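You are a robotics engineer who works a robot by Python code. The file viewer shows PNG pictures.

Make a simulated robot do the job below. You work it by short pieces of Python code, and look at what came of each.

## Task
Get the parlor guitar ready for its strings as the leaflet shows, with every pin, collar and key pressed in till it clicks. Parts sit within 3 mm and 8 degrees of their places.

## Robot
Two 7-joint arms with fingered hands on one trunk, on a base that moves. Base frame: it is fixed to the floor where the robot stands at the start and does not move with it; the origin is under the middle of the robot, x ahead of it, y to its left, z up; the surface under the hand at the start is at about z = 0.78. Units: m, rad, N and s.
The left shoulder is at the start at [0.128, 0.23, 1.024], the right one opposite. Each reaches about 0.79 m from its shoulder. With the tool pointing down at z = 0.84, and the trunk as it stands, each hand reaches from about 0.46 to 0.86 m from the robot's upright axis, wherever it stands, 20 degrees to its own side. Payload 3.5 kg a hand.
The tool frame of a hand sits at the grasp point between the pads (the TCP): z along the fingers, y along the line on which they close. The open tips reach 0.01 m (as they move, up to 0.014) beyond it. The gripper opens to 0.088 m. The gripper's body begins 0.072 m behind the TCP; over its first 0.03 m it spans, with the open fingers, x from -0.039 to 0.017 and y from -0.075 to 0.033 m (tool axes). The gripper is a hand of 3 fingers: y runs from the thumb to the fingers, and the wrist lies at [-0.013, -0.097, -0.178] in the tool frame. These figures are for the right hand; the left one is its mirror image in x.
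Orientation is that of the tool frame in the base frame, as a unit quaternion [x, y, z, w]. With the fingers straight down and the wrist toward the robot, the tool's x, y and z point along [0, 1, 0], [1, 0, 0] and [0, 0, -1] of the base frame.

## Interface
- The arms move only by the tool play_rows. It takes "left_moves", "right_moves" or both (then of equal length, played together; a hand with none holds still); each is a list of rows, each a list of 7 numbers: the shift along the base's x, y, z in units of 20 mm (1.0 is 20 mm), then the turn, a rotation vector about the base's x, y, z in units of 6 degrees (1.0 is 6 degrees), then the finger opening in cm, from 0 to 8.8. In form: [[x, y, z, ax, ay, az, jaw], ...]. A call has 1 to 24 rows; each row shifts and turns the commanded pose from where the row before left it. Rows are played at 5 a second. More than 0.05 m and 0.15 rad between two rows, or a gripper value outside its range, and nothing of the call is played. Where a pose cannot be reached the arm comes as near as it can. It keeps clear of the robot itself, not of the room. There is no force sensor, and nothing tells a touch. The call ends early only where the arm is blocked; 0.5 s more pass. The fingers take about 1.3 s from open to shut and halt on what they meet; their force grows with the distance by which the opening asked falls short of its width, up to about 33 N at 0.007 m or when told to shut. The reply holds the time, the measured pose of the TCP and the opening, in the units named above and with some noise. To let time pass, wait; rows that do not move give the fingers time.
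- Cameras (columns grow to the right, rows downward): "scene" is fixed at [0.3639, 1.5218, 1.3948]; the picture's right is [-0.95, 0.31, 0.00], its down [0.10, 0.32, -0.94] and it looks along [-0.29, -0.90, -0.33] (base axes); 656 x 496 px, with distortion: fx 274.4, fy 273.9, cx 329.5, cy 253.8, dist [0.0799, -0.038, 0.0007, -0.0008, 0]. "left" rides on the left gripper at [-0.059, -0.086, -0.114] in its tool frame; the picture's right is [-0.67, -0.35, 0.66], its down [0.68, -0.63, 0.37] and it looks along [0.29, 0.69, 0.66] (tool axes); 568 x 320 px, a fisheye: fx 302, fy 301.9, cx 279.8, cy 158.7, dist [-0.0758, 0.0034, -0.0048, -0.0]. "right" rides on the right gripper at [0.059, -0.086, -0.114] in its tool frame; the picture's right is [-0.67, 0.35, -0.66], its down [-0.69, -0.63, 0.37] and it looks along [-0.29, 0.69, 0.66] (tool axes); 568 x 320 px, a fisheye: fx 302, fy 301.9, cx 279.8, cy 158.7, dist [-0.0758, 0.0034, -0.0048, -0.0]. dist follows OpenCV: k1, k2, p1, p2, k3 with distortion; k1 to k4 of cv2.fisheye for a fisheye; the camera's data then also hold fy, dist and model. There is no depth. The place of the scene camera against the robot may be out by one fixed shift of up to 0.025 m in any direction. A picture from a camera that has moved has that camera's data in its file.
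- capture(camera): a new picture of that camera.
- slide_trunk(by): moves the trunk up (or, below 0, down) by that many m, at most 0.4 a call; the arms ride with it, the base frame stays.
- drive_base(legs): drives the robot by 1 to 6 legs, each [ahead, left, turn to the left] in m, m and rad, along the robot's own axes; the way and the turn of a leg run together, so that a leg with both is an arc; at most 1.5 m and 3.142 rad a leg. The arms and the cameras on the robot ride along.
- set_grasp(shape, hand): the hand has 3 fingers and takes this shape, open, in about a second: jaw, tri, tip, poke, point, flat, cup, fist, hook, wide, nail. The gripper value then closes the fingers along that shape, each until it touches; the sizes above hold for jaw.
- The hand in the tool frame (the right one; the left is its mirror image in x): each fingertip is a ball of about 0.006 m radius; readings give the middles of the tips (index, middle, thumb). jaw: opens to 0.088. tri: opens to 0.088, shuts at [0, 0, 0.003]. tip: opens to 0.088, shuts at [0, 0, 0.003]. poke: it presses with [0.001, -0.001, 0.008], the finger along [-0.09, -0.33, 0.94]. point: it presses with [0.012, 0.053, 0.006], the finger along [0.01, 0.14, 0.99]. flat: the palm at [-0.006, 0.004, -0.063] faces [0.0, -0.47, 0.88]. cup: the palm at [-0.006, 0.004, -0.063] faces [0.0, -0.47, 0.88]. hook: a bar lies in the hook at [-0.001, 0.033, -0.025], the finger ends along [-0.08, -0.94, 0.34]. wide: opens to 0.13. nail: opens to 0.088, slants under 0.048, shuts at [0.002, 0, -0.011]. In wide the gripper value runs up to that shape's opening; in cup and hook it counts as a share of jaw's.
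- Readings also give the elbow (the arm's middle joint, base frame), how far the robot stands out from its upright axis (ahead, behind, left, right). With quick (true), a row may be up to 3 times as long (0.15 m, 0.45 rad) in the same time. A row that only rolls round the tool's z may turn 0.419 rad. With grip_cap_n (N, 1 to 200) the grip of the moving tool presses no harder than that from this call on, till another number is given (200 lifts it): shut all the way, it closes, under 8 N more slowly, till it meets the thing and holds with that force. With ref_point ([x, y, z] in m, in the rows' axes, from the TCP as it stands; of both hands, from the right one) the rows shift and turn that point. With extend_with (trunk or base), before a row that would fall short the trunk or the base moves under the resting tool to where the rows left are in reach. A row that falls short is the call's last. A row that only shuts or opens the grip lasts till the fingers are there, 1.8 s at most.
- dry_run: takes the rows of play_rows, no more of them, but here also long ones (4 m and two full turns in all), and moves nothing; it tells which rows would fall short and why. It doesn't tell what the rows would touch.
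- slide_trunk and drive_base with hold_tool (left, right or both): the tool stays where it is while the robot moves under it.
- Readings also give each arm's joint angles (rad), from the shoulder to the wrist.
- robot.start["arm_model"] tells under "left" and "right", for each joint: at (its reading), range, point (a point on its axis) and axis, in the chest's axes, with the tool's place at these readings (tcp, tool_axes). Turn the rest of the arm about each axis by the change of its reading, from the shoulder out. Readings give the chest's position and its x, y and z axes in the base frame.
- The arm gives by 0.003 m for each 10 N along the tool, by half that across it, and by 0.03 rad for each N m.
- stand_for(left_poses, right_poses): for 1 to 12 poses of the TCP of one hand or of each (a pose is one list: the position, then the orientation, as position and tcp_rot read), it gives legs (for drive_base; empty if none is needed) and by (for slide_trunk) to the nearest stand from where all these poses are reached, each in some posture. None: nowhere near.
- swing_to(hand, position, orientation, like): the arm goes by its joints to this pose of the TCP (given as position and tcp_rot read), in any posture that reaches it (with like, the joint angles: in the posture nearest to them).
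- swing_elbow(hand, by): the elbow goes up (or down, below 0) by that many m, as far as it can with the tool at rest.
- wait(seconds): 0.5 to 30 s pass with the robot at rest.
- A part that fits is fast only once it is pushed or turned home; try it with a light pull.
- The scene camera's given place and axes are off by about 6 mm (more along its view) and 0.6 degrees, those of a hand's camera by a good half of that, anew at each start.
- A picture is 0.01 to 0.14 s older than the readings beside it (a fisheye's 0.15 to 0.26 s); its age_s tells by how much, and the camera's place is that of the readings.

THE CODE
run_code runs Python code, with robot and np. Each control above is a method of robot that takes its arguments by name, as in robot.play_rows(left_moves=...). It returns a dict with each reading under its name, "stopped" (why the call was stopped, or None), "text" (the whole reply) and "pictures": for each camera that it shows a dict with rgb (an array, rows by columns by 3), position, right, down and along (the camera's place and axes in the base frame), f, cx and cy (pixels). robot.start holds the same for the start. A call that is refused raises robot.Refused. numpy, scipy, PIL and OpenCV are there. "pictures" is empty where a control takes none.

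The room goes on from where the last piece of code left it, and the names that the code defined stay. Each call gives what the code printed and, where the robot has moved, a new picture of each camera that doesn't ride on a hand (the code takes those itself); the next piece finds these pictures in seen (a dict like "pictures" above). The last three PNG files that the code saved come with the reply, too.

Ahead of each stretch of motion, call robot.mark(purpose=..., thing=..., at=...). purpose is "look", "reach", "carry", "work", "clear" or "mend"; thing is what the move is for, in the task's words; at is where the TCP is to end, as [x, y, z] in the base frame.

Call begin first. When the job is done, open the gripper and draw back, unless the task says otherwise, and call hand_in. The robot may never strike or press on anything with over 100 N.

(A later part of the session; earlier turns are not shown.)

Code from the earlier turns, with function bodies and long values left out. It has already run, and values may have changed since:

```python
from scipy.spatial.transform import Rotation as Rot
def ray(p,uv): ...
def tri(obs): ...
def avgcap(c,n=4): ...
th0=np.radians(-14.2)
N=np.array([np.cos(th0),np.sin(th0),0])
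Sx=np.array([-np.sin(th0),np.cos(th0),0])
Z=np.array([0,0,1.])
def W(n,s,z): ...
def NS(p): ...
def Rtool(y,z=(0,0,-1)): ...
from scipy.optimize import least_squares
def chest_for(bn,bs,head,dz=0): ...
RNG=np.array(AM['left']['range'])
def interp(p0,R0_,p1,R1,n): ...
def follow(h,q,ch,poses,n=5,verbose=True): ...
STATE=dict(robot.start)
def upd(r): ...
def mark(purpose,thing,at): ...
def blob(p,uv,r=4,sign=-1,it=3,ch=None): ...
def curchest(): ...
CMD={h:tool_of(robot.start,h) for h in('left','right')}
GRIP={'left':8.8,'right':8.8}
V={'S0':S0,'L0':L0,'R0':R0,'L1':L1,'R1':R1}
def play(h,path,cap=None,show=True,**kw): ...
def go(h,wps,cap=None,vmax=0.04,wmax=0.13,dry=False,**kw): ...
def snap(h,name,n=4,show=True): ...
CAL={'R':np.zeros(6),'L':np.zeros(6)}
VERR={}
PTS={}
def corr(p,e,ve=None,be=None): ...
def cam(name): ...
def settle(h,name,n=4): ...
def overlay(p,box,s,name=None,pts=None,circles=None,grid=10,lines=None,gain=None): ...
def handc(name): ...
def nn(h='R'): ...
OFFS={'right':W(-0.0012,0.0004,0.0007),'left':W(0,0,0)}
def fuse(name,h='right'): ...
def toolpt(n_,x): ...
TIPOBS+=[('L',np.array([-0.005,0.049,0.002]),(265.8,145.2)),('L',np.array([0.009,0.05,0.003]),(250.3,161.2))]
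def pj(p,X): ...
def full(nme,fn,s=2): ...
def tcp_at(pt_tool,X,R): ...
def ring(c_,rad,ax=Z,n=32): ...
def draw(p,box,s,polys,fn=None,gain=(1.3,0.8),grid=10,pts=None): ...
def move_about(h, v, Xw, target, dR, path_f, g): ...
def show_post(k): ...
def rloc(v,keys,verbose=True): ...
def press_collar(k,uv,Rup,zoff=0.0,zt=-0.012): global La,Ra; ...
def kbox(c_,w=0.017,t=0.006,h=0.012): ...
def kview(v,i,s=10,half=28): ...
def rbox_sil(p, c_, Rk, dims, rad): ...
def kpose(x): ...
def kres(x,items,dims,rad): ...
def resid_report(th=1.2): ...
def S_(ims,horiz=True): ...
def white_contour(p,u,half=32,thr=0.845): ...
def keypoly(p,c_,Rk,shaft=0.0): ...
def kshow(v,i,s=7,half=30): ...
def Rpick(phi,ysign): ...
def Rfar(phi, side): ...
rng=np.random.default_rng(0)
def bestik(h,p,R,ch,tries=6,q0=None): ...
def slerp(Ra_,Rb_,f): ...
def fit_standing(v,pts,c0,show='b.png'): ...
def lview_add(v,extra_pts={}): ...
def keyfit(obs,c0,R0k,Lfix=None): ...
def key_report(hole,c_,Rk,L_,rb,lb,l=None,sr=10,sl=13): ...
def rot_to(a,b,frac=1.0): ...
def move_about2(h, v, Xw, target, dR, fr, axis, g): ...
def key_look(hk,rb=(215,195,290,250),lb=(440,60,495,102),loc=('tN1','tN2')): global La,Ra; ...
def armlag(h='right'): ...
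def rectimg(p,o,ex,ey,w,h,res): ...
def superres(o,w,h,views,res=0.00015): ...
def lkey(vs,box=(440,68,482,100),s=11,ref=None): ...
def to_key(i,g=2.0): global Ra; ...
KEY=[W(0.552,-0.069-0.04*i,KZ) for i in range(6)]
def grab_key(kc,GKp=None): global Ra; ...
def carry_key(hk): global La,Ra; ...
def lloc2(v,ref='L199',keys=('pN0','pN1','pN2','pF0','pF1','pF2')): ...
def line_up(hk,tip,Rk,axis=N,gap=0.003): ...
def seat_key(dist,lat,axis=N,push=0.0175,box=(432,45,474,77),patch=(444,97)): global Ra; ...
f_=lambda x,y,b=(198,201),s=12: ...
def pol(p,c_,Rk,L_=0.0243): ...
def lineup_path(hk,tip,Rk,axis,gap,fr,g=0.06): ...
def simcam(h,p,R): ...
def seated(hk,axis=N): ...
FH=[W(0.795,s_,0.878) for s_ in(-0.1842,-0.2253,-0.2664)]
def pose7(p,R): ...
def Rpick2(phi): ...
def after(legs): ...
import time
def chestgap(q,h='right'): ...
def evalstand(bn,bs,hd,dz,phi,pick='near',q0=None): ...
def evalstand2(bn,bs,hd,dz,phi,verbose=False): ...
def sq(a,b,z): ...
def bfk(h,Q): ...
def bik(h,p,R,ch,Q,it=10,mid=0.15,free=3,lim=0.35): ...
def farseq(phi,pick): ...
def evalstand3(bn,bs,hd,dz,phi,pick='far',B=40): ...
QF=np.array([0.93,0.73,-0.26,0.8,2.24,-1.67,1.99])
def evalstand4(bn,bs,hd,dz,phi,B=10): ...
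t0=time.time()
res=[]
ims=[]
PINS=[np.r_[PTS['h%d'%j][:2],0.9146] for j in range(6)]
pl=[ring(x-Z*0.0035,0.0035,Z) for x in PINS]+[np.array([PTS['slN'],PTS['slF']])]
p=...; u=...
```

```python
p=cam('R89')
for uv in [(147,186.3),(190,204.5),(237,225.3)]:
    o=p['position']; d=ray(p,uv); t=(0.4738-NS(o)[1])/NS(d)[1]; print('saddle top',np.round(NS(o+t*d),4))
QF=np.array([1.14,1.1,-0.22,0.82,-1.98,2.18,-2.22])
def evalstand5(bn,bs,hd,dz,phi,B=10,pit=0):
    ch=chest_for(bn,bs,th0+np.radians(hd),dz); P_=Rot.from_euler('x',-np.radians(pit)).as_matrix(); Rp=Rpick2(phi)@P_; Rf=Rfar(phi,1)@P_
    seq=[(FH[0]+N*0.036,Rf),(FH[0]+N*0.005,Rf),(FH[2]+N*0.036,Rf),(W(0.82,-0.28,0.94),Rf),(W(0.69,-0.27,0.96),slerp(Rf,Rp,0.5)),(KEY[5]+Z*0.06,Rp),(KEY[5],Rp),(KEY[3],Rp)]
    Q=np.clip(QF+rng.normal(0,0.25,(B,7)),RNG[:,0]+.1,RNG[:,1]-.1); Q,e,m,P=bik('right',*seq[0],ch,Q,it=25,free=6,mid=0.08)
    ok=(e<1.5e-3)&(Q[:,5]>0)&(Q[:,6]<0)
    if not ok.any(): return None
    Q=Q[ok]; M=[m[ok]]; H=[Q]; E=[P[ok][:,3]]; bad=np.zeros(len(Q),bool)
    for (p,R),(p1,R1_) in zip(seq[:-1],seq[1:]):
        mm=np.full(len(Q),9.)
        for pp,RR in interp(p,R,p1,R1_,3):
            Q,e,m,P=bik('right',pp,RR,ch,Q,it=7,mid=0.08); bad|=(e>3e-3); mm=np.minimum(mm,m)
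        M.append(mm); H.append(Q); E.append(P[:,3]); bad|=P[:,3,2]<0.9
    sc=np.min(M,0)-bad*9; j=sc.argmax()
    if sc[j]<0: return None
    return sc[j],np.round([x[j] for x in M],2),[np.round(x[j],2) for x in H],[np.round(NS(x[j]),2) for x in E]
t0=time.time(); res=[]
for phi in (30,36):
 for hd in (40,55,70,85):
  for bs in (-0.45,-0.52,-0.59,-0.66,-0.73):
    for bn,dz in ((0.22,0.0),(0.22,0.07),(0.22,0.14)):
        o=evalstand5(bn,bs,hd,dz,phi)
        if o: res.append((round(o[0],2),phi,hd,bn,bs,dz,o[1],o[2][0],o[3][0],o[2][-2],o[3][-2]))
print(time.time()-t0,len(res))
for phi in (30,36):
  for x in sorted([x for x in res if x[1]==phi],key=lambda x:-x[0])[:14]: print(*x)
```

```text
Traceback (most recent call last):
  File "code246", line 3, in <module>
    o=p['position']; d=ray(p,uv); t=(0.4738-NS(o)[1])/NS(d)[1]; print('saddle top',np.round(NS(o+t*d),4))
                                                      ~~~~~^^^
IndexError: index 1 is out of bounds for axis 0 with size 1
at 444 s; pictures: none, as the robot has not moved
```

```python
for uv in [(147,186.3),(190,204.5),(237,225.3)]:
    o=p['position']; d=np.ravel(ray(p,uv)); t=(0.4738-NS(o)[1])/NS(d)[1]; print('saddle top',np.round(NS(o+t*d),4))
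QF=np.array([1.14,1.1,-0.22,0.82,-1.98,2.18,-2.22])
def evalstand5(bn,bs,hd,dz,phi,B=10,pit=0):
    ch=chest_for(bn,bs,th0+np.radians(hd),dz); P_=Rot.from_euler('x',-np.radians(pit)).as_matrix(); Rp=Rpick2(phi)@P_; Rf=Rfar(phi,1)@P_
    seq=[(FH[0]+N*0.036,Rf),(FH[0]+N*0.005,Rf),(FH[2]+N*0.036,Rf),(W(0.82,-0.28,0.94),Rf),(W(0.69,-0.27,0.96),slerp(Rf,Rp,0.5)),(KEY[5]+Z*0.06,Rp),(KEY[5],Rp),(KEY[3],Rp)]
    Q=np.clip(QF+rng.normal(0,0.25,(B,7)),RNG[:,0]+.1,RNG[:,1]-.1); Q,e,m,P=bik('right',*seq[0],ch,Q,it=25,free=6,mid=0.08)
    ok=(e<1.5e-3)&(Q[:,5]>0)&(Q[:,6]<0)
    if not ok.any(): return None
    Q=Q[ok]; M=[m[ok]]; H=[Q]; E=[P[ok][:,3]]; bad=np.zeros(len(Q),bool)
    for (p,R),(p1,R1_) in zip(seq[:-1],seq[1:]):
        mm=np.full(len(Q),9.)
        for pp,RR in interp(p,R,p1,R1_,3):
            Q,e,m,P=bik('right',pp,RR,ch,Q,it=7,mid=0.08); bad|=(e>3e-3); mm=np.minimum(mm,m)
        M.append(mm); H.append(Q); E.append(P[:,3]); bad|=P[:,3,2]<0.9
    sc=np.min(M,0)-bad*9; j=sc.argmax()
    if sc[j]<0: return None
    return sc[j],np.round([x[j] for x in M],2),[np.round(x[j],2) for x in H],[np.round(NS(x[j]),2) for x in E]
t0=time.time(); res=[]
for phi in (30,36):
 for hd in (40,55,70,85):
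  for bs in (-0.45,-0.52,-0.59,-0.66,-0.73):
    for bn,dz in ((0.22,0.0),(0.22,0.07),(0.22,0.14)):
        o=evalstand5(bn,bs,hd,dz,phi)
        if o: res.append((round(o[0],2),phi,hd,bn,bs,dz,o[1],o[2][0],o[3][0],o[2][-2],o[3][-2]))
print(time.time()-t0,len(res))
for phi in (30,36):
  for x in sorted([x for x in res if x[1]==phi],key=lambda x:-x[0])[:14]: print(*x)
```

```text
saddle top [0.7205 0.4738 0.9109]
saddle top [0.7507 0.4738 0.9134]
saddle top [0.7887 0.4738 0.9118]
5.070739269256592 32
0.19 30 70 0.22 -0.59 0.14 [0.34 0.47 0.5  0.56 0.39 0.19 0.22 0.25] [ 1.06  1.05 -0.43  0.44 -1.85  2.12 -2.66] [ 0.75 -0.45  1.04] [ 0.25  1.24 -0.39  2.21 -2.18  0.73 -2.77] [ 0.76 -0.63  1.02]
0.19 30 85 0.22 -0.66 0.07 [0.31 0.47 0.5  0.54 0.38 0.19 0.2  0.31] [ 0.93  1.32 -0.42  0.37 -1.7   2.23 -2.69] [ 0.74 -0.44  1.02] [-0.24  1.42  0.21  2.27 -1.95  0.66 -2.68] [ 0.76 -0.62  1.03]
0.18 30 85 0.22 -0.66 0.0 [0.46 0.57 0.52 0.53 0.41 0.18 0.18 0.26] [ 0.91  1.47 -0.46  0.55 -1.57  2.23 -2.55] [ 0.75 -0.46  0.98] [-0.33  1.43  0.53  2.33 -1.83  0.85 -2.72] [ 0.76 -0.63  0.98]
0.17 30 55 0.22 -0.52 0.14 [0.37 0.48 0.5  0.56 0.39 0.17 0.18 0.21] [ 1.25  0.88 -0.69  0.48 -1.78  2.08 -2.63] [ 0.75 -0.45  1.04] [ 0.59  1.2  -0.74  2.23 -2.19  0.76 -2.81] [ 0.75 -0.63  1.01]
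0.11 30 40 0.22 -0.45 0.07 [0.41 0.52 0.51 0.56 0.37 0.11 0.11 0.15] [ 1.48  0.77 -0.87  0.55 -1.78  2.19 -2.59] [ 0.75 -0.46  1.01] [ 0.9   1.17 -0.84  2.34 -2.05  0.94 -2.89] [ 0.74 -0.64  0.97]
0.11 30 70 0.22 -0.59 0.07 [0.55 0.63 0.62 0.66 0.45 0.11 0.13 0.24] [ 0.99  1.17 -0.34  0.71 -1.81  2.14 -2.45] [ 0.77 -0.48  0.99] [ 0.24  1.31 -0.18  2.34 -2.1   0.88 -2.73] [ 0.77 -0.63  0.98]
0.1 30 70 0.22 -0.59 0.0 [0.64 0.69 0.69 0.71 0.48 0.1  0.1  0.17] [ 1.04  1.26 -0.31  0.81 -1.82  2.22 -2.37] [ 0.78 -0.49  0.95] [ 0.26  1.37  0.04  2.41 -1.98  1.04 -2.72] [ 0.77 -0.62  0.93]
0.09 30 40 0.22 -0.45 0.0 [0.5  0.58 0.57 0.55 0.4  0.1  0.09 0.15] [ 1.5   0.82 -0.68  0.68 -1.96  2.33 -2.51] [ 0.76 -0.47  0.96] [ 0.93  1.16 -0.6   2.41 -1.98  1.18 -2.88] [ 0.74 -0.63  0.9 ]
0.09 30 55 0.22 -0.52 0.07 [0.53 0.61 0.6  0.65 0.43 0.09 0.11 0.19] [ 1.19  0.95 -0.4   0.74 -2.01  2.22 -2.47] [ 0.77 -0.48  0.98] [ 0.56  1.19 -0.47  2.36 -2.15  1.02 -2.84] [ 0.75 -0.64  0.95]
0.08 30 85 0.22 -0.59 0.14 [0.35 0.44 0.36 0.41 0.25 0.08 0.1  0.26] [ 0.45  1.31 -0.18  0.64 -1.49  2.03 -2.65] [ 0.75 -0.45  1.05] [-0.45  1.24  0.13  2.29 -2.03  0.51 -2.83] [ 0.74 -0.61  1.07]
0.07 30 55 0.22 -0.52 0.0 [0.6  0.64 0.66 0.62 0.47 0.07 0.07 0.15] [ 1.27  1.05 -0.46  0.83 -1.92  2.26 -2.37] [ 0.78 -0.49  0.94] [ 0.66  1.26 -0.32  2.43 -2.03  1.15 -2.78] [ 0.76 -0.62  0.91]
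0.05 30 70 0.22 -0.52 0.14 [0.49 0.56 0.46 0.5  0.3  0.05 0.09 0.21] [ 0.68  1.22 -0.3   0.85 -1.61  1.99 -2.51] [ 0.77 -0.47  1.04] [-0.11  1.33 -0.2   2.35 -2.14  0.57 -2.79] [ 0.75 -0.62  1.06]
0.03 30 55 0.22 -0.45 0.14 [0.49 0.55 0.45 0.5  0.29 0.03 0.06 0.14] [ 0.95  1.06 -0.48  0.87 -1.75  2.05 -2.52] [ 0.77 -0.47  1.03] [ 0.25  1.32 -0.53  2.36 -2.12  0.67 -2.92] [ 0.73 -0.63  1.04]
0.02 30 85 0.22 -0.59 0.07 [0.5  0.56 0.45 0.49 0.31 0.02 0.04 0.15] [ 0.31  1.45 -0.06  0.82 -1.38  2.02 -2.51] [ 0.77 -0.47  1.02] [-0.53  1.16  0.46  2.42 -1.96  0.79 -2.9 ] [ 0.73 -0.64  1.  ]
0.19 36 70 0.22 -0.66 0.0 [0.53 0.66 0.88 0.89 0.59 0.27 0.25 0.19] [ 1.31  1.15 -0.54  0.56 -1.75  2.08 -2.28] [ 0.76 -0.5   0.97] [ 0.63  1.31 -0.29  2.17 -1.88  0.99 -2.75] [ 0.78 -0.63  0.92]
0.18 36 85 0.22 -0.66 0.07 [0.63 0.7  0.59 0.58 0.39 0.19 0.18 0.19] [ 0.67  1.44 -0.44  0.69 -1.23  1.87 -2.37] [ 0.76 -0.49  1.02] [-0.28  1.48  0.18  2.21 -1.64  0.49 -2.82] [ 0.77 -0.62  1.04]
0.16 36 70 0.22 -0.59 0.07 [0.79 0.85 0.78 0.81 0.48 0.16 0.18 0.22] [ 0.88  1.27 -0.4   0.89 -1.51  1.87 -2.21] [ 0.78 -0.51  1.  ] [ 0.23  1.38 -0.23  2.29 -1.87  0.71 -2.79] [ 0.77 -0.63  0.99]
0.15 36 70 0.22 -0.66 0.07 [0.34 0.54 0.8  0.85 0.55 0.24 0.2  0.15] [ 1.29  1.04 -0.59  0.37 -1.73  2.03 -2.43] [ 0.74 -0.48  1.01] [ 0.57  1.24 -0.43  2.1  -1.94  0.84 -2.8 ] [ 0.77 -0.63  0.96]
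0.14 36 55 0.22 -0.59 0.07 [0.4  0.57 0.8  0.85 0.55 0.19 0.16 0.14] [ 1.42  0.83 -0.68  0.43 -1.78  2.02 -2.4 ] [ 0.75 -0.48  1.01] [ 0.84  1.1  -0.69  2.12 -2.    0.93 -2.84] [ 0.76 -0.64  0.94]
0.14 36 70 0.22 -0.59 0.0 [0.88 0.94 0.85 0.87 0.53 0.14 0.14 0.22] [ 0.93  1.36 -0.36  0.97 -1.52  1.95 -2.13] [ 0.78 -0.52  0.96] [ 0.2   1.46  0.02  2.36 -1.76  0.84 -2.75] [ 0.78 -0.63  0.95]
0.14 36 85 0.22 -0.66 0.0 [0.74 0.82 0.77 0.81 0.5  0.17 0.14 0.18] [ 0.61  1.46 -0.07  0.77 -1.53  2.03 -2.25] [ 0.76 -0.5   0.97] [-0.21  1.26  0.49  2.29 -1.8   0.99 -2.86] [ 0.75 -0.64  0.92]
0.13 36 55 0.22 -0.52 0.07 [0.79 0.85 0.78 0.82 0.47 0.13 0.15 0.19] [ 1.17  1.12 -0.69  0.92 -1.5   1.86 -2.21] [ 0.78 -0.51  1.  ] [ 0.62  1.3  -0.6   2.31 -1.91  0.79 -2.84] [ 0.76 -0.64  0.98]
0.11 36 55 0.22 -0.52 0.0 [0.86 0.9  0.87 0.85 0.55 0.11 0.11 0.2 ] [ 1.2   1.15 -0.53  0.99 -1.65  2.01 -2.12] [ 0.78 -0.52  0.95] [ 0.62  1.29 -0.33  2.38 -1.87  1.04 -2.81] [ 0.76 -0.63  0.91]
0.06 36 70 0.22 -0.59 0.14 [0.64 0.71 0.68 0.74 0.44 0.08 0.06 0.1 ] [ 0.86  1.09 -0.27  0.71 -1.74  1.92 -2.37] [ 0.76 -0.49  1.03] [ 0.22  1.2  -0.34  2.15 -1.96  0.7  -2.94] [ 0.75 -0.63  1.01]
0.03 36 55 0.22 -0.52 0.14 [0.64 0.71 0.68 0.73 0.43 0.05 0.03 0.06] [ 1.09  0.94 -0.53  0.74 -1.73  1.92 -2.36] [ 0.76 -0.49  1.03] [ 0.53  1.17 -0.67  2.17 -1.98  0.74 -2.98] [ 0.74 -0.64  1.  ]
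0.03 36 85 0.22 -0.66 0.14 [0.37 0.55 0.58 0.64 0.38 0.06 0.03 0.06] [ 0.77  1.21 -0.25  0.4  -1.64  2.   -2.57] [ 0.74 -0.45  1.05] [-0.11  1.22 -0.03  2.09 -1.81  0.6  -2.97] [ 0.75 -0.63  1.03]
0.0 36 40 0.22 -0.45 0.07 [0.68 0.75 0.7  0.74 0.43 0.03 0.   0.03] [ 1.34  0.83 -0.68  0.78 -1.79  2.04 -2.33] [ 0.75 -0.49  0.99] [ 0.81  1.13 -0.75  2.28 -1.91  0.96 -3.  ] [ 0.73 -0.65  0.95]
0.0 36 55 0.22 -0.45 0.07 [0.79 0.84 0.68 0.7  0.24 0.   0.02 0.11] [ 0.94  1.3  -0.61  1.14 -1.37  1.81 -2.21] [ 0.78 -0.51  1.01] [ 0.26  1.52 -0.39  2.45 -1.72  0.59 -2.95] [ 0.75 -0.63  1.03]
at 444 s; pictures: none, as the robot has not moved
```

```python
print(STATE['left_shape'],STATE['left_opening'],GRIP,OFFS,STATE['left_joint angles'],[ (h,X) for h,X,uv in TIPOBS])
def Rpin(tilt=28,pit=11,yaw=0):
    R=Rtool(Sx,N*np.sin(np.radians(tilt))-Z*np.cos(np.radians(tilt)))
    return Rot.from_rotvec(Z*np.radians(yaw)).as_matrix()@Rot.from_rotvec(-N*np.radians(pit)).as_matrix()@R
RP=Rpin(); print(np.round(NS(RP[:,1]),2),np.round(NS(RP[:,2]),2))
PM=np.array([0,0,0.003])
PH=[np.r_[PTS['h%d'%j][:2],0.910] for j in range(6)]
p0,R0_=CMD['left']; hov=tcp_at(PM,PH[0]+Z*0.035,RP)
wl=[(W(0.73,0.15,1.01),slerp(R0_,RP,0.3),6.0),(W(0.70,0.36,1.0),slerp(R0_,RP,0.72),3.0),(hov+W(-0.005,-0.025,0.02),slerp(R0_,RP,0.96),1.5),(hov,RP,1.2)]
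go('left',wl+[(tcp_at(PM,PH[0]+Z*0.003,RP),RP,1.2),(tcp_at(PM,PH[5]+Z*0.003,RP),RP,1.2)],dry=True,vmax=0.07,wmax=0.2)
follow('left',np.array(STATE['left_joint angles']),curchest(),[(str(i),p,R) for i,(p,R,g) in enumerate(wl)]+[('5',tcp_at(PM,PH[5],RP),RP)]);
```

```text
jaw 0.0199 {'left': 2.0, 'right': 0.0} {'right': array([-0.0017,  0.0007,  0.0007]), 'left': array([0., 0., 0.])} [1.731, 0.667, -0.688, 1.246, 1.761, -1.306, 0.267] [('R', array([0.0054, 0.0173, 0.003 ])), ('R', array([-0.0091,  0.0181,  0.0028])), ('R', array([0.005 , 0.0166, 0.0029])), ('R', array([-0.0089,  0.0174,  0.0029])), ('L', array([-0.005,  0.049,  0.002])), ('L', array([0.009, 0.05 , 0.003]))]
[ 0.    0.98 -0.19] [ 0.47 -0.17 -0.87]
16 every row is in reach
left fingertips at the last pose, as now bent (base frame): [[0.889, 0.295, 0.915], [0.877, 0.297, 0.908], [0.877, 0.265, 0.919]]
   0 [ 1.56  1.13 -0.67  1.79  1.48 -1.35  1.28] 0.0 0.73 0.73 [0.43 0.44 1.01]
   1 [ 1.47  1.56 -0.73  1.88  1.59 -1.69  2.29] 0.0 0.59 0.63 [0.34 0.51 1.06]
   2 [ 1.62  1.52 -0.99  1.53  1.71 -1.87  2.65] 0.0 0.35 0.35 [0.35 0.5  1.07]
   3 [ 1.72  1.53 -1.19  1.45  1.72 -1.77  2.66] 0.0 0.34 0.34 [0.36 0.49 1.07]
   5 [ 1.74  1.32 -1.27  1.15  1.62 -1.63  2.53] 0.0 0.36 0.47 [0.41 0.46 1.06]
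at 444 s; pictures: scene
```

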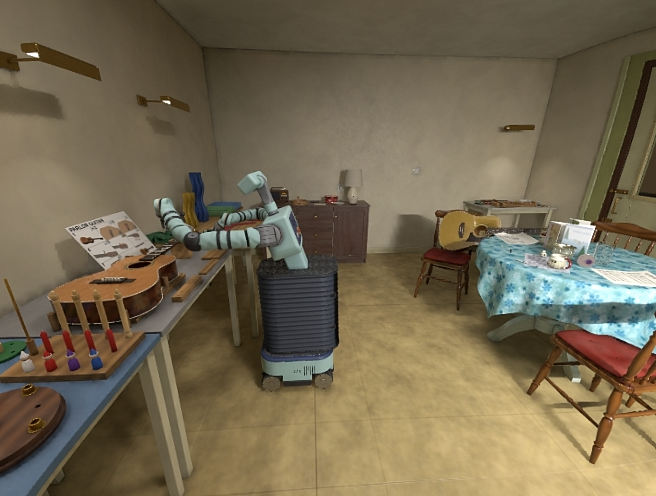

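```python
pr,Rr=CMD['right']
mark('clear','key',W(0.60,-0.26,0.98))
play('right',[(pr-N*0.002,Rr,2.0),(pr-N*0.014,Rr,2.0),(pr+W(-0.04,0,0.01),Rr,2.0),(pr+W(-0.07,0.004,0.04),Rr,2.0),(pr+W(-0.085,0.008,0.08),Rr,2.0),(pr+W(-0.09,0.01,0.105),Rr,2.0)],cap=200)
mark('reach','pin',tcp_at(PM,PH[0]+Z*0.003,RP))
upd(robot.set_grasp(shape='tip',hand='left')); GRIP['left']=8.8
print(STATE['left_fingertips'])
go('left',wl,vmax=0.04)
La=nn('L'); settle('left',La); fuse(La,'left')
print(STATE['left_opening'],STATE['left_fingertips'])
full(La,'a.png')
l=cam(La); u=pj(l,PH[2])
draw(l,(int(u[0])-75,int(u[1])-55,int(u[0])+75,int(u[1])+55),7,[ring(x+Z*0.0046,0.001,Z) for x in PH],'b.png')
Ra=nn('R'); snap('right',Ra,show=False); full(Ra,'c.png')
```

```text
t 446.1 rows 6 pos [ 0.6007 -0.2589  0.9832] open 0.0189 q [1.337, 1.646, -0.609, 2.496, 1.6, -1.656, -1.337] elb [ 0.31 -0.51  1.06]
[[0.0, 0.0448, 0.0025], [0.0063, -0.0033, -0.0385], [0.0, -0.0485, 0.0015]]
t 452.1 rows 22 pos [0.7257 0.4887 0.9504] open 0.0107 q [1.487, 1.477, -0.824, 1.454, 1.686, -1.939, 2.688] elb [0.36 0.49 1.04]
L243 hand [0.7259 0.4895 0.9497] -cmd mm [-0.61 -1.11  2.08] rot mrad [-0.3 -2.5 -1.8]
0.0109 [[0.0006, 0.012, 0.0035], [0.0067, -0.0028, -0.0403], [0.0001, -0.0138, 0.0032]]
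at 453 s; pictures: scene, a.png, b.png, c.png
```

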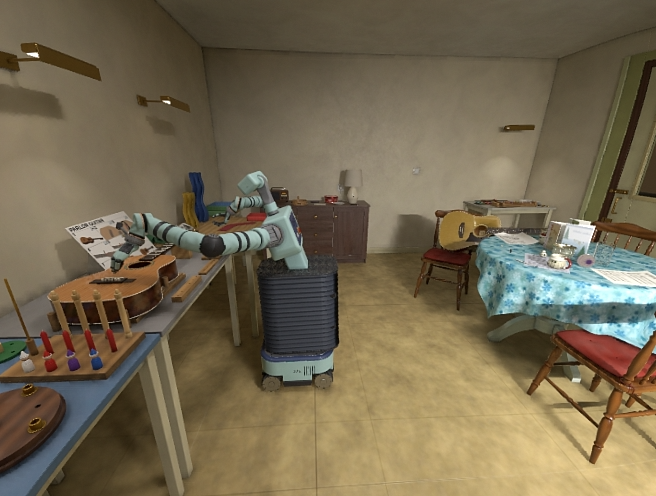

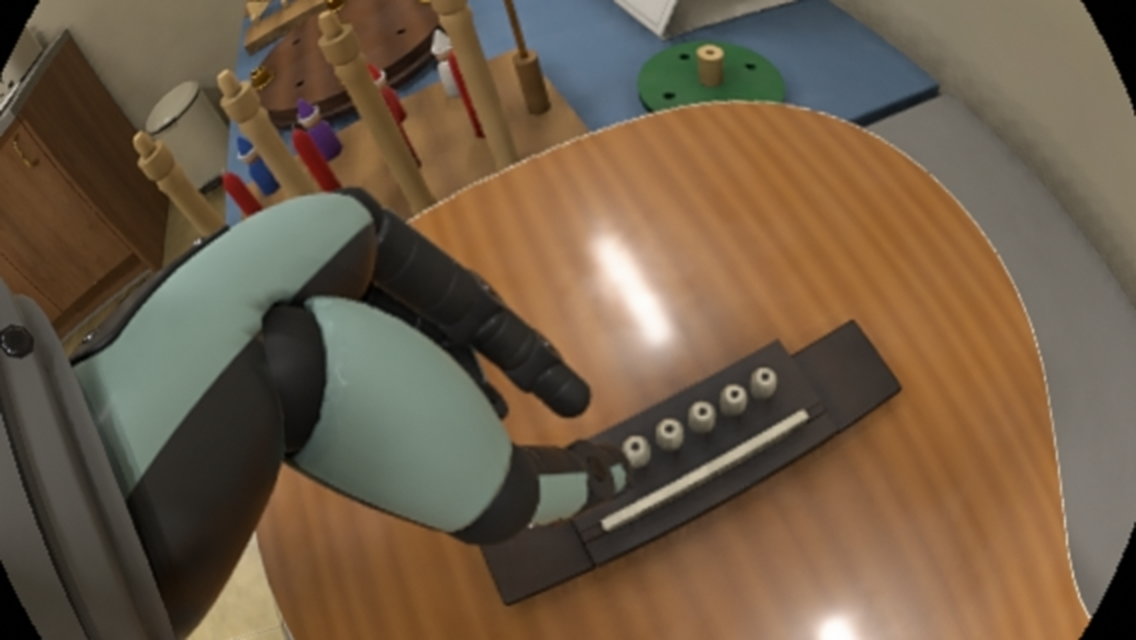

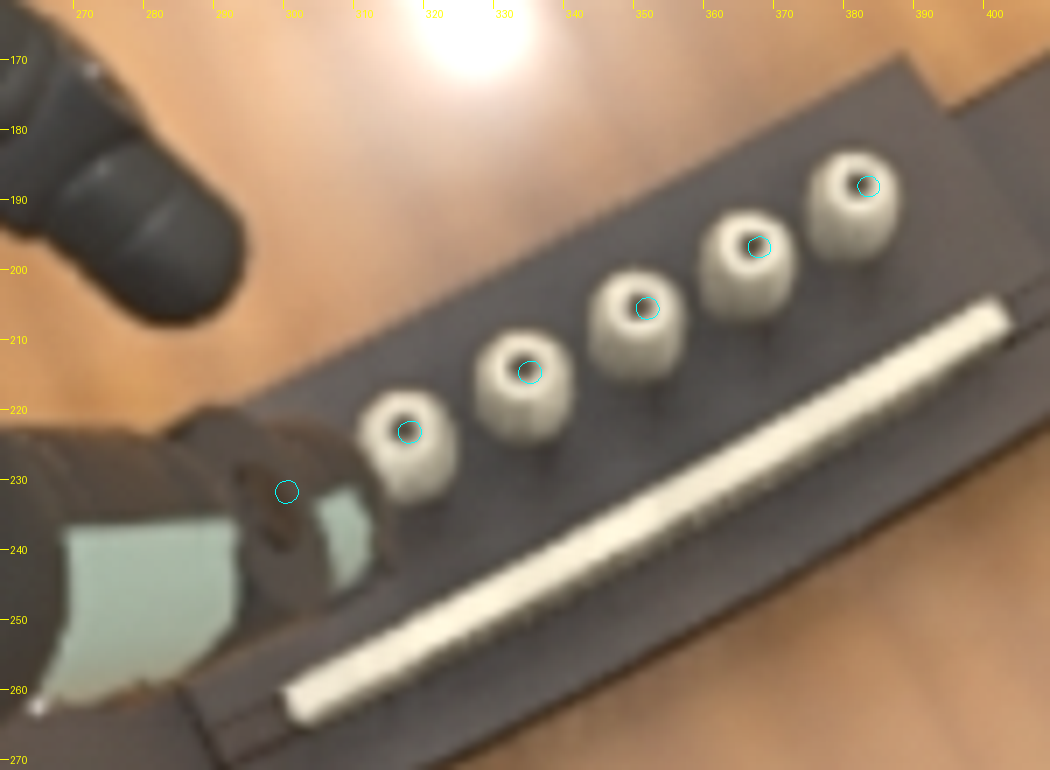

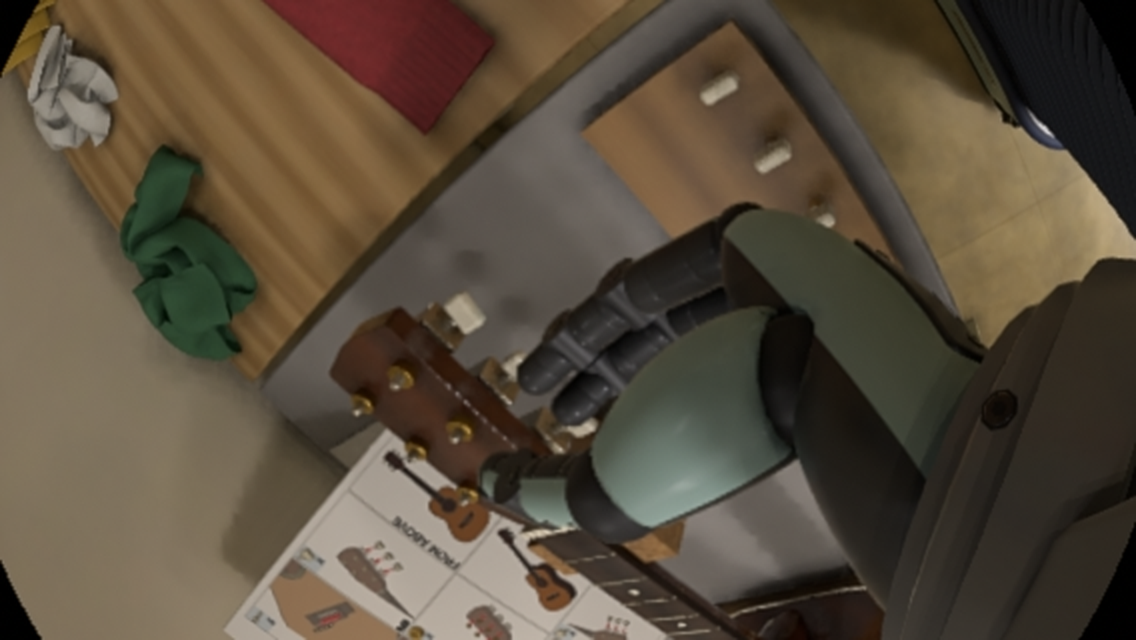

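```python
TOPS=[np.r_[PTS['h%d'%j][:2],0.9146] for j in range(6)]
def pinloc(v,js):
    l=cam(v); uv={j:np.array(blob(V[v],blob(V[v],pj(l,TOPS[j]),2.5,-1),2.5,-1)) for j in js}
    e0=VERR.get(v,np.zeros(6)).copy()
    def f(x):
        c_=corr(V[v],CAL['L'],e0+np.r_[x*1e-3,0,0,0]); return np.r_[np.concatenate([(pj(c_,TOPS[j])-uv[j])/0.4 for j in js]),x/np.array([3,3,0.7])]
    s_=least_squares(f,np.zeros(3)); VERR[v]=e0+np.r_[s_.x*1e-3,0,0,0]
    tp,tR=handc(v); print('shift',np.round(NS(s_.x),2),'res',np.round(s_.fun[:-3]*0.4,1),'true-cmd',np.round(NS(tp-CMD['left'][0])*1000,1))
pinloc(La,[1,2,3,4,5])
l=cam(La)
for uv in [(303,261.5),(352,234),(399.5,206.5)]:
    o=l['position']; d=np.ravel(ray(l,uv)); t=(0.4738-NS(o)[1])/NS(d)[1]; print('saddle top',np.round(NS(o+t*d),4))
ft=np.array(STATE['left_fingertips'])
ims=draw(l,(260,170,330,265),8,[ring(toolpt(La,ft[i]),0.006,(toolpt(La,ft[i])-l['position'])/np.linalg.norm(toolpt(La,ft[i])-l['position'])) for i in(0,2)],'a.png',grid=5)
```

```text
shift [ 0.38 -0.71  0.41] res [-0.2 -0.  -0.1  0.3  0.  -0.1 -0.  -0.1  0.3 -0. ] true-cmd [-0.  -1.6  1.9]
saddle top [0.7218 0.4738 0.9082]
saddle top [0.7543 0.4738 0.9139]
saddle top [0.7883 0.4738 0.9141]
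at 453 s; pictures: a.png
```

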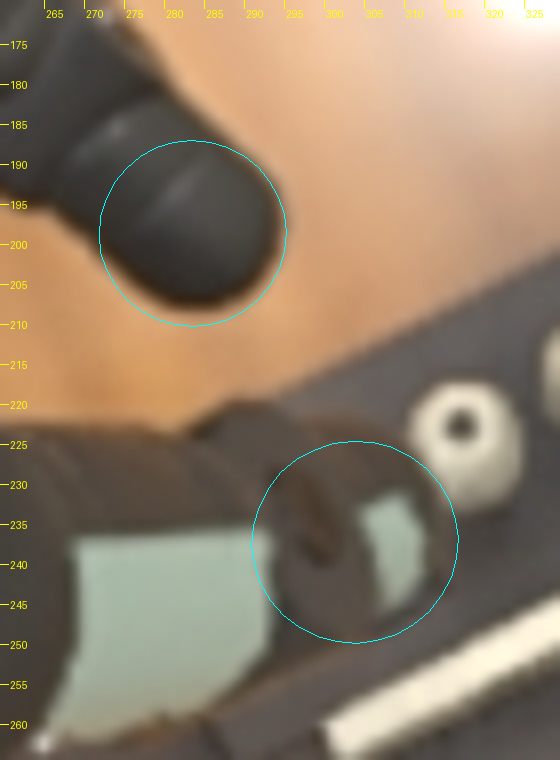

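```python
PMID=np.array([0.0003,-0.0006,0.003])
tgt=TOPS[0]+W(0,0.0013,-0.0007)
path=move_about('left',La,toolpt(La,PMID),tgt,np.eye(3),[(0.9,0.35),(1,0.7),(1,0.9),(1,1)],1.1)
play('left',path)
PG0=CMD['left'][0].copy()
mark('work','pin',PG0+Z*0.007)
play('left',[(PG0,RP,0.0)],cap=2,show=False)
La=nn('L'); settle('left',La); fuse(La,'left'); print(STATE['left_opening'],STATE['left_fingertips'])
pinloc(La,[2,3,4,5])
ft=np.array(STATE['left_fingertips']); print('tips',[np.round(NS(toolpt(La,ft[i])),4) for i in(0,2)])
l=cam(La); draw(l,(250,170,350,265),9,[ring(x,0.001,Z) for x in TOPS],'a.png',grid=5)
```

```text
t 453.8 rows 4 pos [0.7262 0.4933 0.9161] open 0.0109 q [1.407, 1.48, -0.829, 1.48, 1.625, -1.841, 2.683] elb [0.35 0.5  1.03]
L245 hand [0.7273 0.4946 0.9162] -cmd mm [0.48 0.45 1.56] rot mrad [-0.2 -1.6 -3.4]
0.0 [[-0.0008, 0.005, 0.0039], [0.0074, -0.0034, -0.0429], [0.0009, -0.0077, 0.0035]]
shift [ 0.31 -0.94  0.49] res [-0.2  0.4 -0.  -0.2 -0.  -0.   0.3 -0.2] true-cmd [ 0.7 -1.5  1.7]
tips [array([0.73  , 0.497 , 0.9124]), array([0.7283, 0.4844, 0.9144])]
at 455 s; pictures: scene, a.png
```

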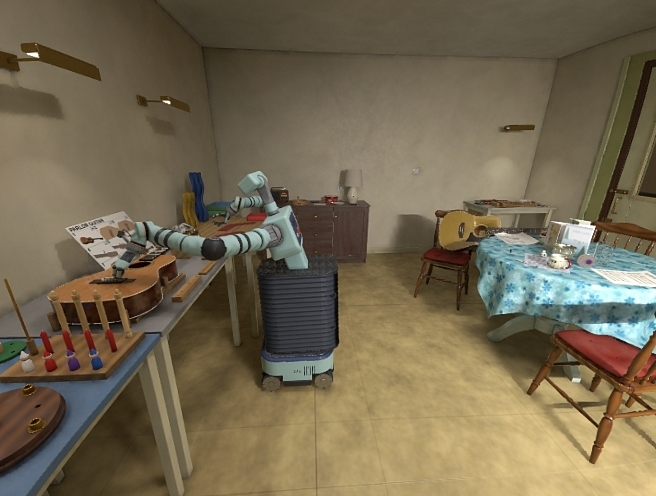

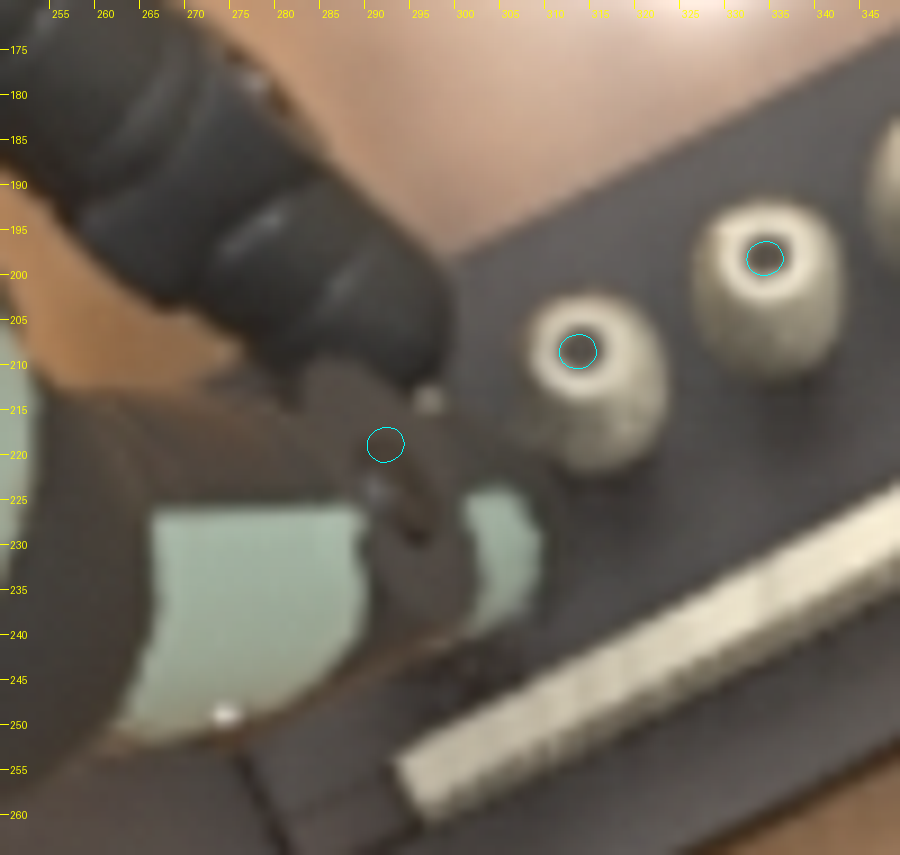

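```python
print('CAL',np.round(CAL['L']*1000,1),np.round(CAL['R']*1000,1))
def pinpnp(v,js,k='L'):
    l=cam(v); uv={j:np.array(blob(V[v],blob(V[v],pj(l,TOPS[j]),2.5,-1),2.5,-1)) for j in js}
    def f(x):
        c_=corr(V[v],CAL[k],np.r_[x*1e-3,0,0,0]); return np.concatenate([(pj(c_,TOPS[j])-uv[j]) for j in js])
    s_=least_squares(f,np.zeros(3)); print(v,'free shift',np.round(NS(s_.x),1),np.round(s_.fun,2),'sd',np.round(0.15*np.sqrt(np.diag(np.linalg.inv(s_.jac.T@s_.jac))),1))
pinpnp('L243',[1,2,3,4,5]); pinpnp(La,[1,2,3,4,5]); pinpnp('R89',[0,1,2,3,4,5],'R'); pinpnp('R88',[0,1,2,3,4],'R')
# triangulate the dots from left and right views
for j in range(1,5):
    o=[]
    for v in ('L243',La,'R89','R88'):
        c_=corr(V[v],CAL[v[0]],None if v[0]=='L' else VERR.get(v)); o.append((c_,blob(V[v],blob(V[v],pj(cam(v),TOPS[j]),2.5,-1),2.5,-1)))
    print(j,np.round(NS(tri(o[:2])[0]),4),np.round(NS(tri(o)[0]),4))
full(La,'a.png')
sc=avgcap('scene',6); overlay(sc,(90,235,150,295),12,'b.png',gain=(1.4,0.7))
```

```text
CAL [ 0.   0.3  9.  -7.6  5.8 -0.9] [ 1.  -0.4 -1.3 -3.1  1.4 -1. ]
L243 free shift [ 0.3 -0.9  1. ] [-0.01 -0.15  0.01  0.25  0.03 -0.13 -0.16 -0.06  0.12  0.08] sd [0.1 0.1 0.4]
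L245 free shift [-0.2 -2.4  1.3] [ 0.06  0.02  0.02  0.23  0.02 -0.21 -0.16  0.01  0.06 -0.05] sd [0.1 0.1 0.3]
R89 free shift [-0.1 -1.1  1. ] [ 0.19 -0.14 -0.02 -0.09 -0.2   0.07  0.04 -0.    0.04  0.02 -0.05  0.16] sd [0.2 0.2 0.4]
R88 free shift [-0.5  0.5  0.3] [ 0.12 -0.14  0.03 -0.04 -0.22  0.17  0.12 -0.01 -0.05  0.03] sd [0.1 0.2 0.3]
1 [0.7368 0.4817 0.941 ] [0.7396 0.4913 0.9133]
2 [0.7471 0.4836 0.9357] [0.7511 0.4912 0.9135]
3 [0.7579 0.4851 0.9313] [0.7625 0.491  0.9137]
4 [0.7692 0.4863 0.9279] [0.7739 0.491  0.9138]
at 455 s; pictures: a.png, b.png
```

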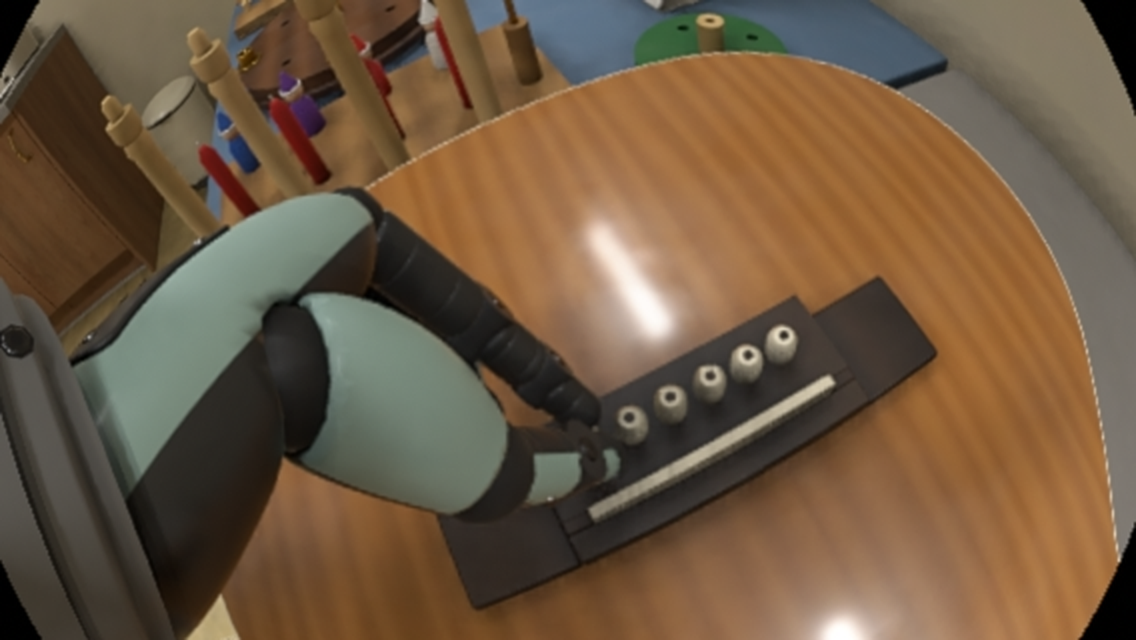

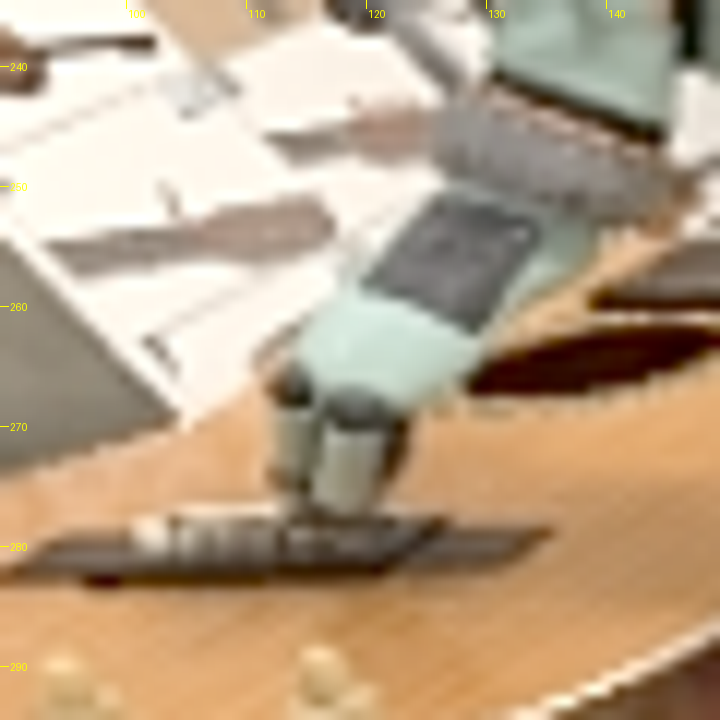

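```python
T_=[]
for i in range(3):
    upd(robot.wait(seconds=0.5)); T_.append(STATE['left_fingertips']); print(STATE['left_opening'],NS(STATE['left_position']))
print(np.round(np.mean(T_,0)*1000,1))
ims=[]
for v,h,sg in(('L0','left',-1),('R0','right',1)):
    c_=corr(simcam(h,np.zeros(3),np.eye(3)),CAL[v[0]]); c_['rgb']=V[v]['rgb']
    pl=[]
    for X in np.array([[0.005,0.049,0.002],[-0.009,0.05,0.003],[0,-0.05,0.001]])*np.array([sg,1,1]):
        d=X-c_['position']; pl.append(ring(X,0.0055,d/np.linalg.norm(d)))
    ims.append(draw(c_,(190,110,390,320),3,pl,gain=(1.8,0.6),grid=20))
S_(ims).save('a.png')
for v in ('R66',):
    p=cam(v); u=pj(p,PTS['p5']); overlay(p,(int(u[0])-30,int(u[1])-30,int(u[0])+30,int(u[1])+30),12,'b.png',gain=(1.3,0.8))
```

```text
0.0 [0.7274 0.492  0.917 ]
0.0 [0.7274 0.492  0.917 ]
0.0 [0.7274 0.492  0.917 ]
[[ -0.8   5.    3.9]
 [  7.4  -3.4 -42.9]
 [  0.9  -7.7   3.5]]
at 457 s; pictures: scene, a.png, b.png
```

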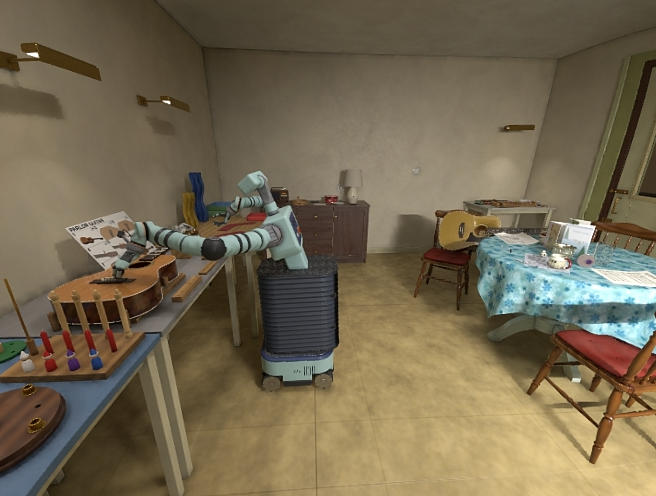

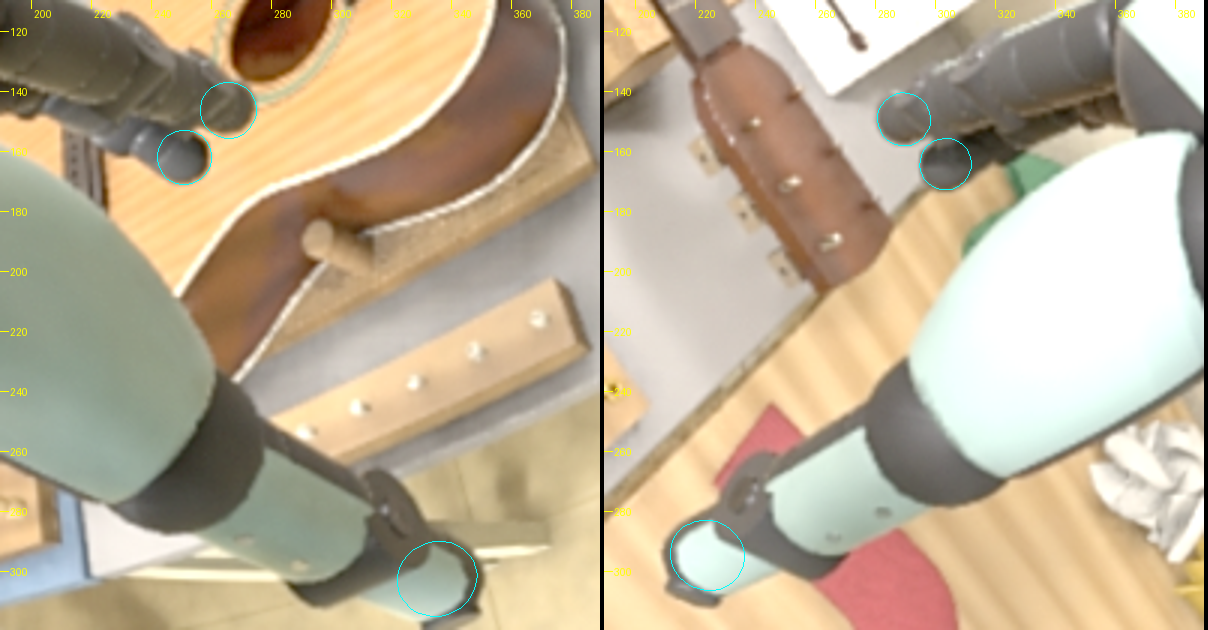

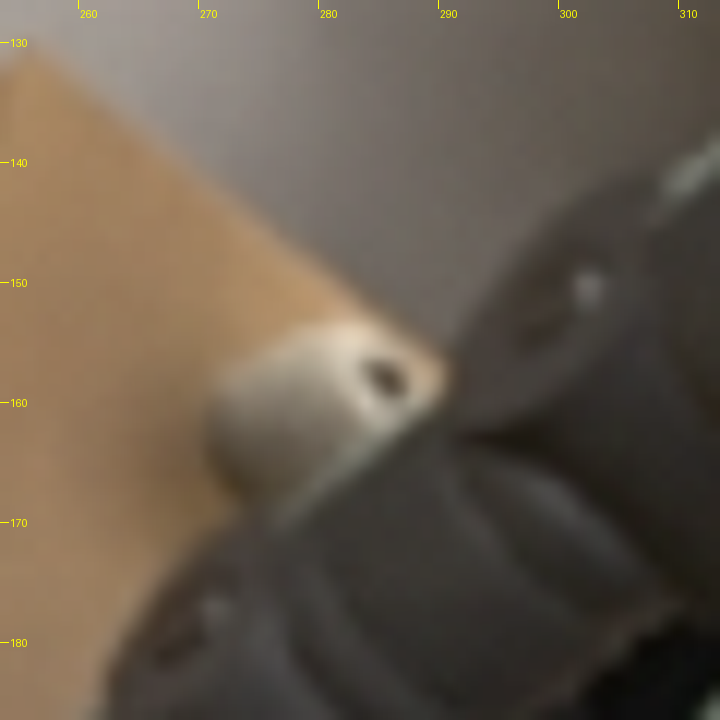

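```python
RP2=Rpin(28,5)
tgt=TOPS[0]+W(-0.0005,0.0007,-0.0030)
X0=toolpt(La,PMID); print(np.round(NS(X0),4))
path=move_about('left',La,X0,tgt,RP2@RP.T,[(0,0),(0.6,0.5),(1,1)],0.7)
play('left',path,cap=200)
Lb=nn('L'); settle('left',Lb); fuse(Lb,'left'); print(STATE['left_opening'],STATE['left_fingertips']); pinloc(Lb,[2,3,4,5])
PG0=CMD['left'][0].copy()
play('left',[(PG0,RP2,0.0)],cap=2,show=False)
La=nn('L'); settle('left',La); fuse(La,'left'); print(STATE['left_opening'],STATE['left_fingertips'])
pinloc(La,[2,3,4,5])
ft=np.array(STATE['left_fingertips']); print('tips',[np.round(NS(toolpt(La,ft[i])),4) for i in(0,2)])
S_([draw(cam(v),(265,175,340,260),8,[ring(x,0.001,Z) for x in TOPS],grid=5,gain=(1.8,0.6)) for v in(Lb,La)]).save('a.png')
```

```text
[0.7286 0.4916 0.9137]
t 458.2 rows 3 pos [0.7257 0.4919 0.9146] open 0.0078 q [1.415, 1.468, -0.859, 1.524, 1.552, -1.892, 2.728] elb [0.36 0.5  1.03]
L246 hand [0.7241 0.492  0.9141] -cmd mm [-1.5  -1.13  1.53] rot mrad [-3.9  2.7 -3.5]
0.0071 [[-0.0017, 0.0084, 0.0039], [0.0068, -0.0026, -0.0394], [-0.0001, -0.0103, 0.0017]]
shift [ 1.39 -0.27  0.55] res [-0.2  0.3 -0.  -0.1 -0.1 -0.2  0.3 -0.1] true-cmd [ 1.  -1.   1.6]
L247 hand [0.7241 0.4921 0.9142] -cmd mm [-1.52 -1.05  1.62] rot mrad [-4.1  2.6 -3.4]
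0.0047 [[-0.0004, 0.0066, 0.0034], [0.0071, -0.0037, -0.0416], [-0.0001, -0.0108, 0.0034]]
shift [ 1.32 -0.32  0.67] res [-0.3  0.3 -0.  -0.  -0.1 -0.2  0.5 -0.1] true-cmd [ 0.9 -1.   1.8]
tips [array([0.7285, 0.4985, 0.911 ]), array([0.7281, 0.4811, 0.9124])]
at 460 s; pictures: scene, a.png
```

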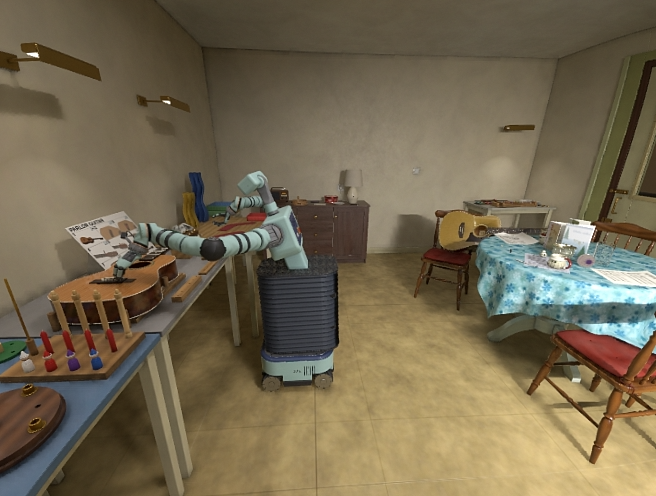

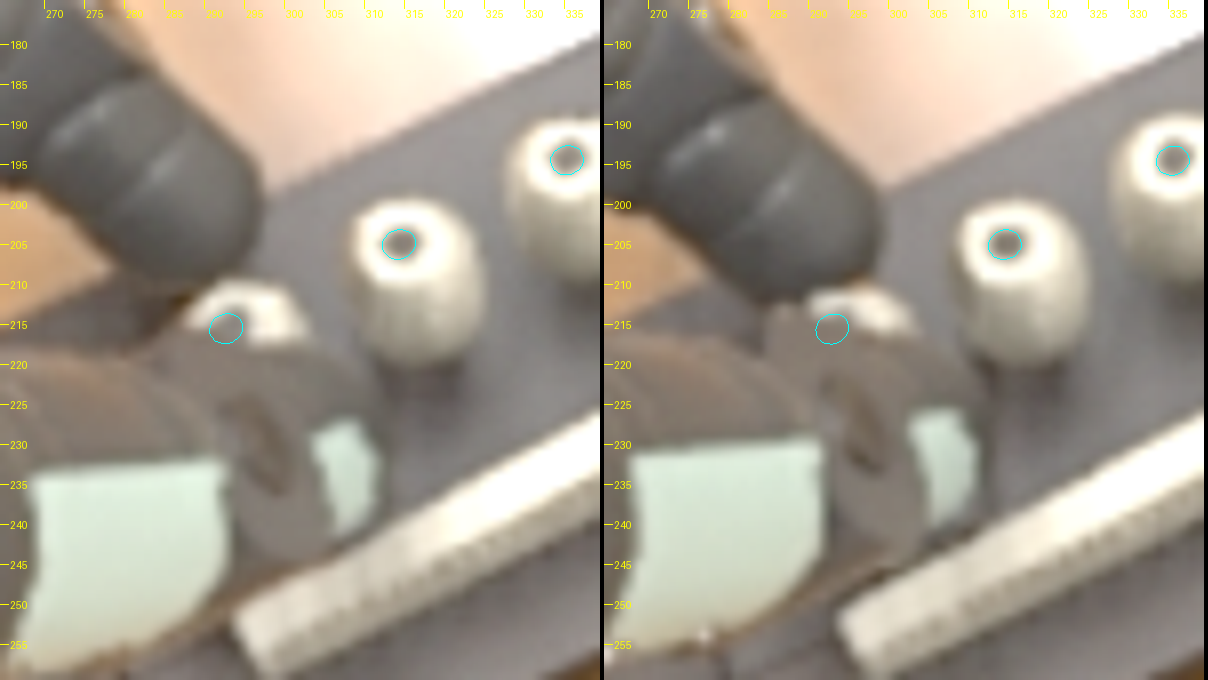

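```python
play('left',[(PG0+Z*z_,RP2,0.0) for z_ in(0.002,0.0045,0.007)],show=False)
Lc=nn('L'); settle('left',Lc); fuse(Lc,'left'); print(STATE['left_opening'],STATE['left_fingertips']); pinloc(Lc,[2,3,4,5])
S_([draw(cam(v),(265,175,340,260),8,[ring(x,0.001,Z) for x in TOPS],grid=5,gain=(1.8,0.6)) for v in(La,Lc)]).save('a.png')
```

```text
L248 hand [0.7251 0.4925 0.9221] -cmd mm [-0.52 -0.69  2.51] rot mrad [-4.1  3.4 -4.2]
0.0001 [[-0.0013, 0.0044, 0.0034], [0.0075, -0.0033, -0.0412], [0.0, -0.0061, 0.0028]]
shift [ 1.13 -0.65  0.42] res [-0.2  0.2 -0.1 -0.1  0.  -0.1  0.3 -0.1] true-cmd [ 0.6 -1.5  2.1]
at 462 s; pictures: scene, a.png
```

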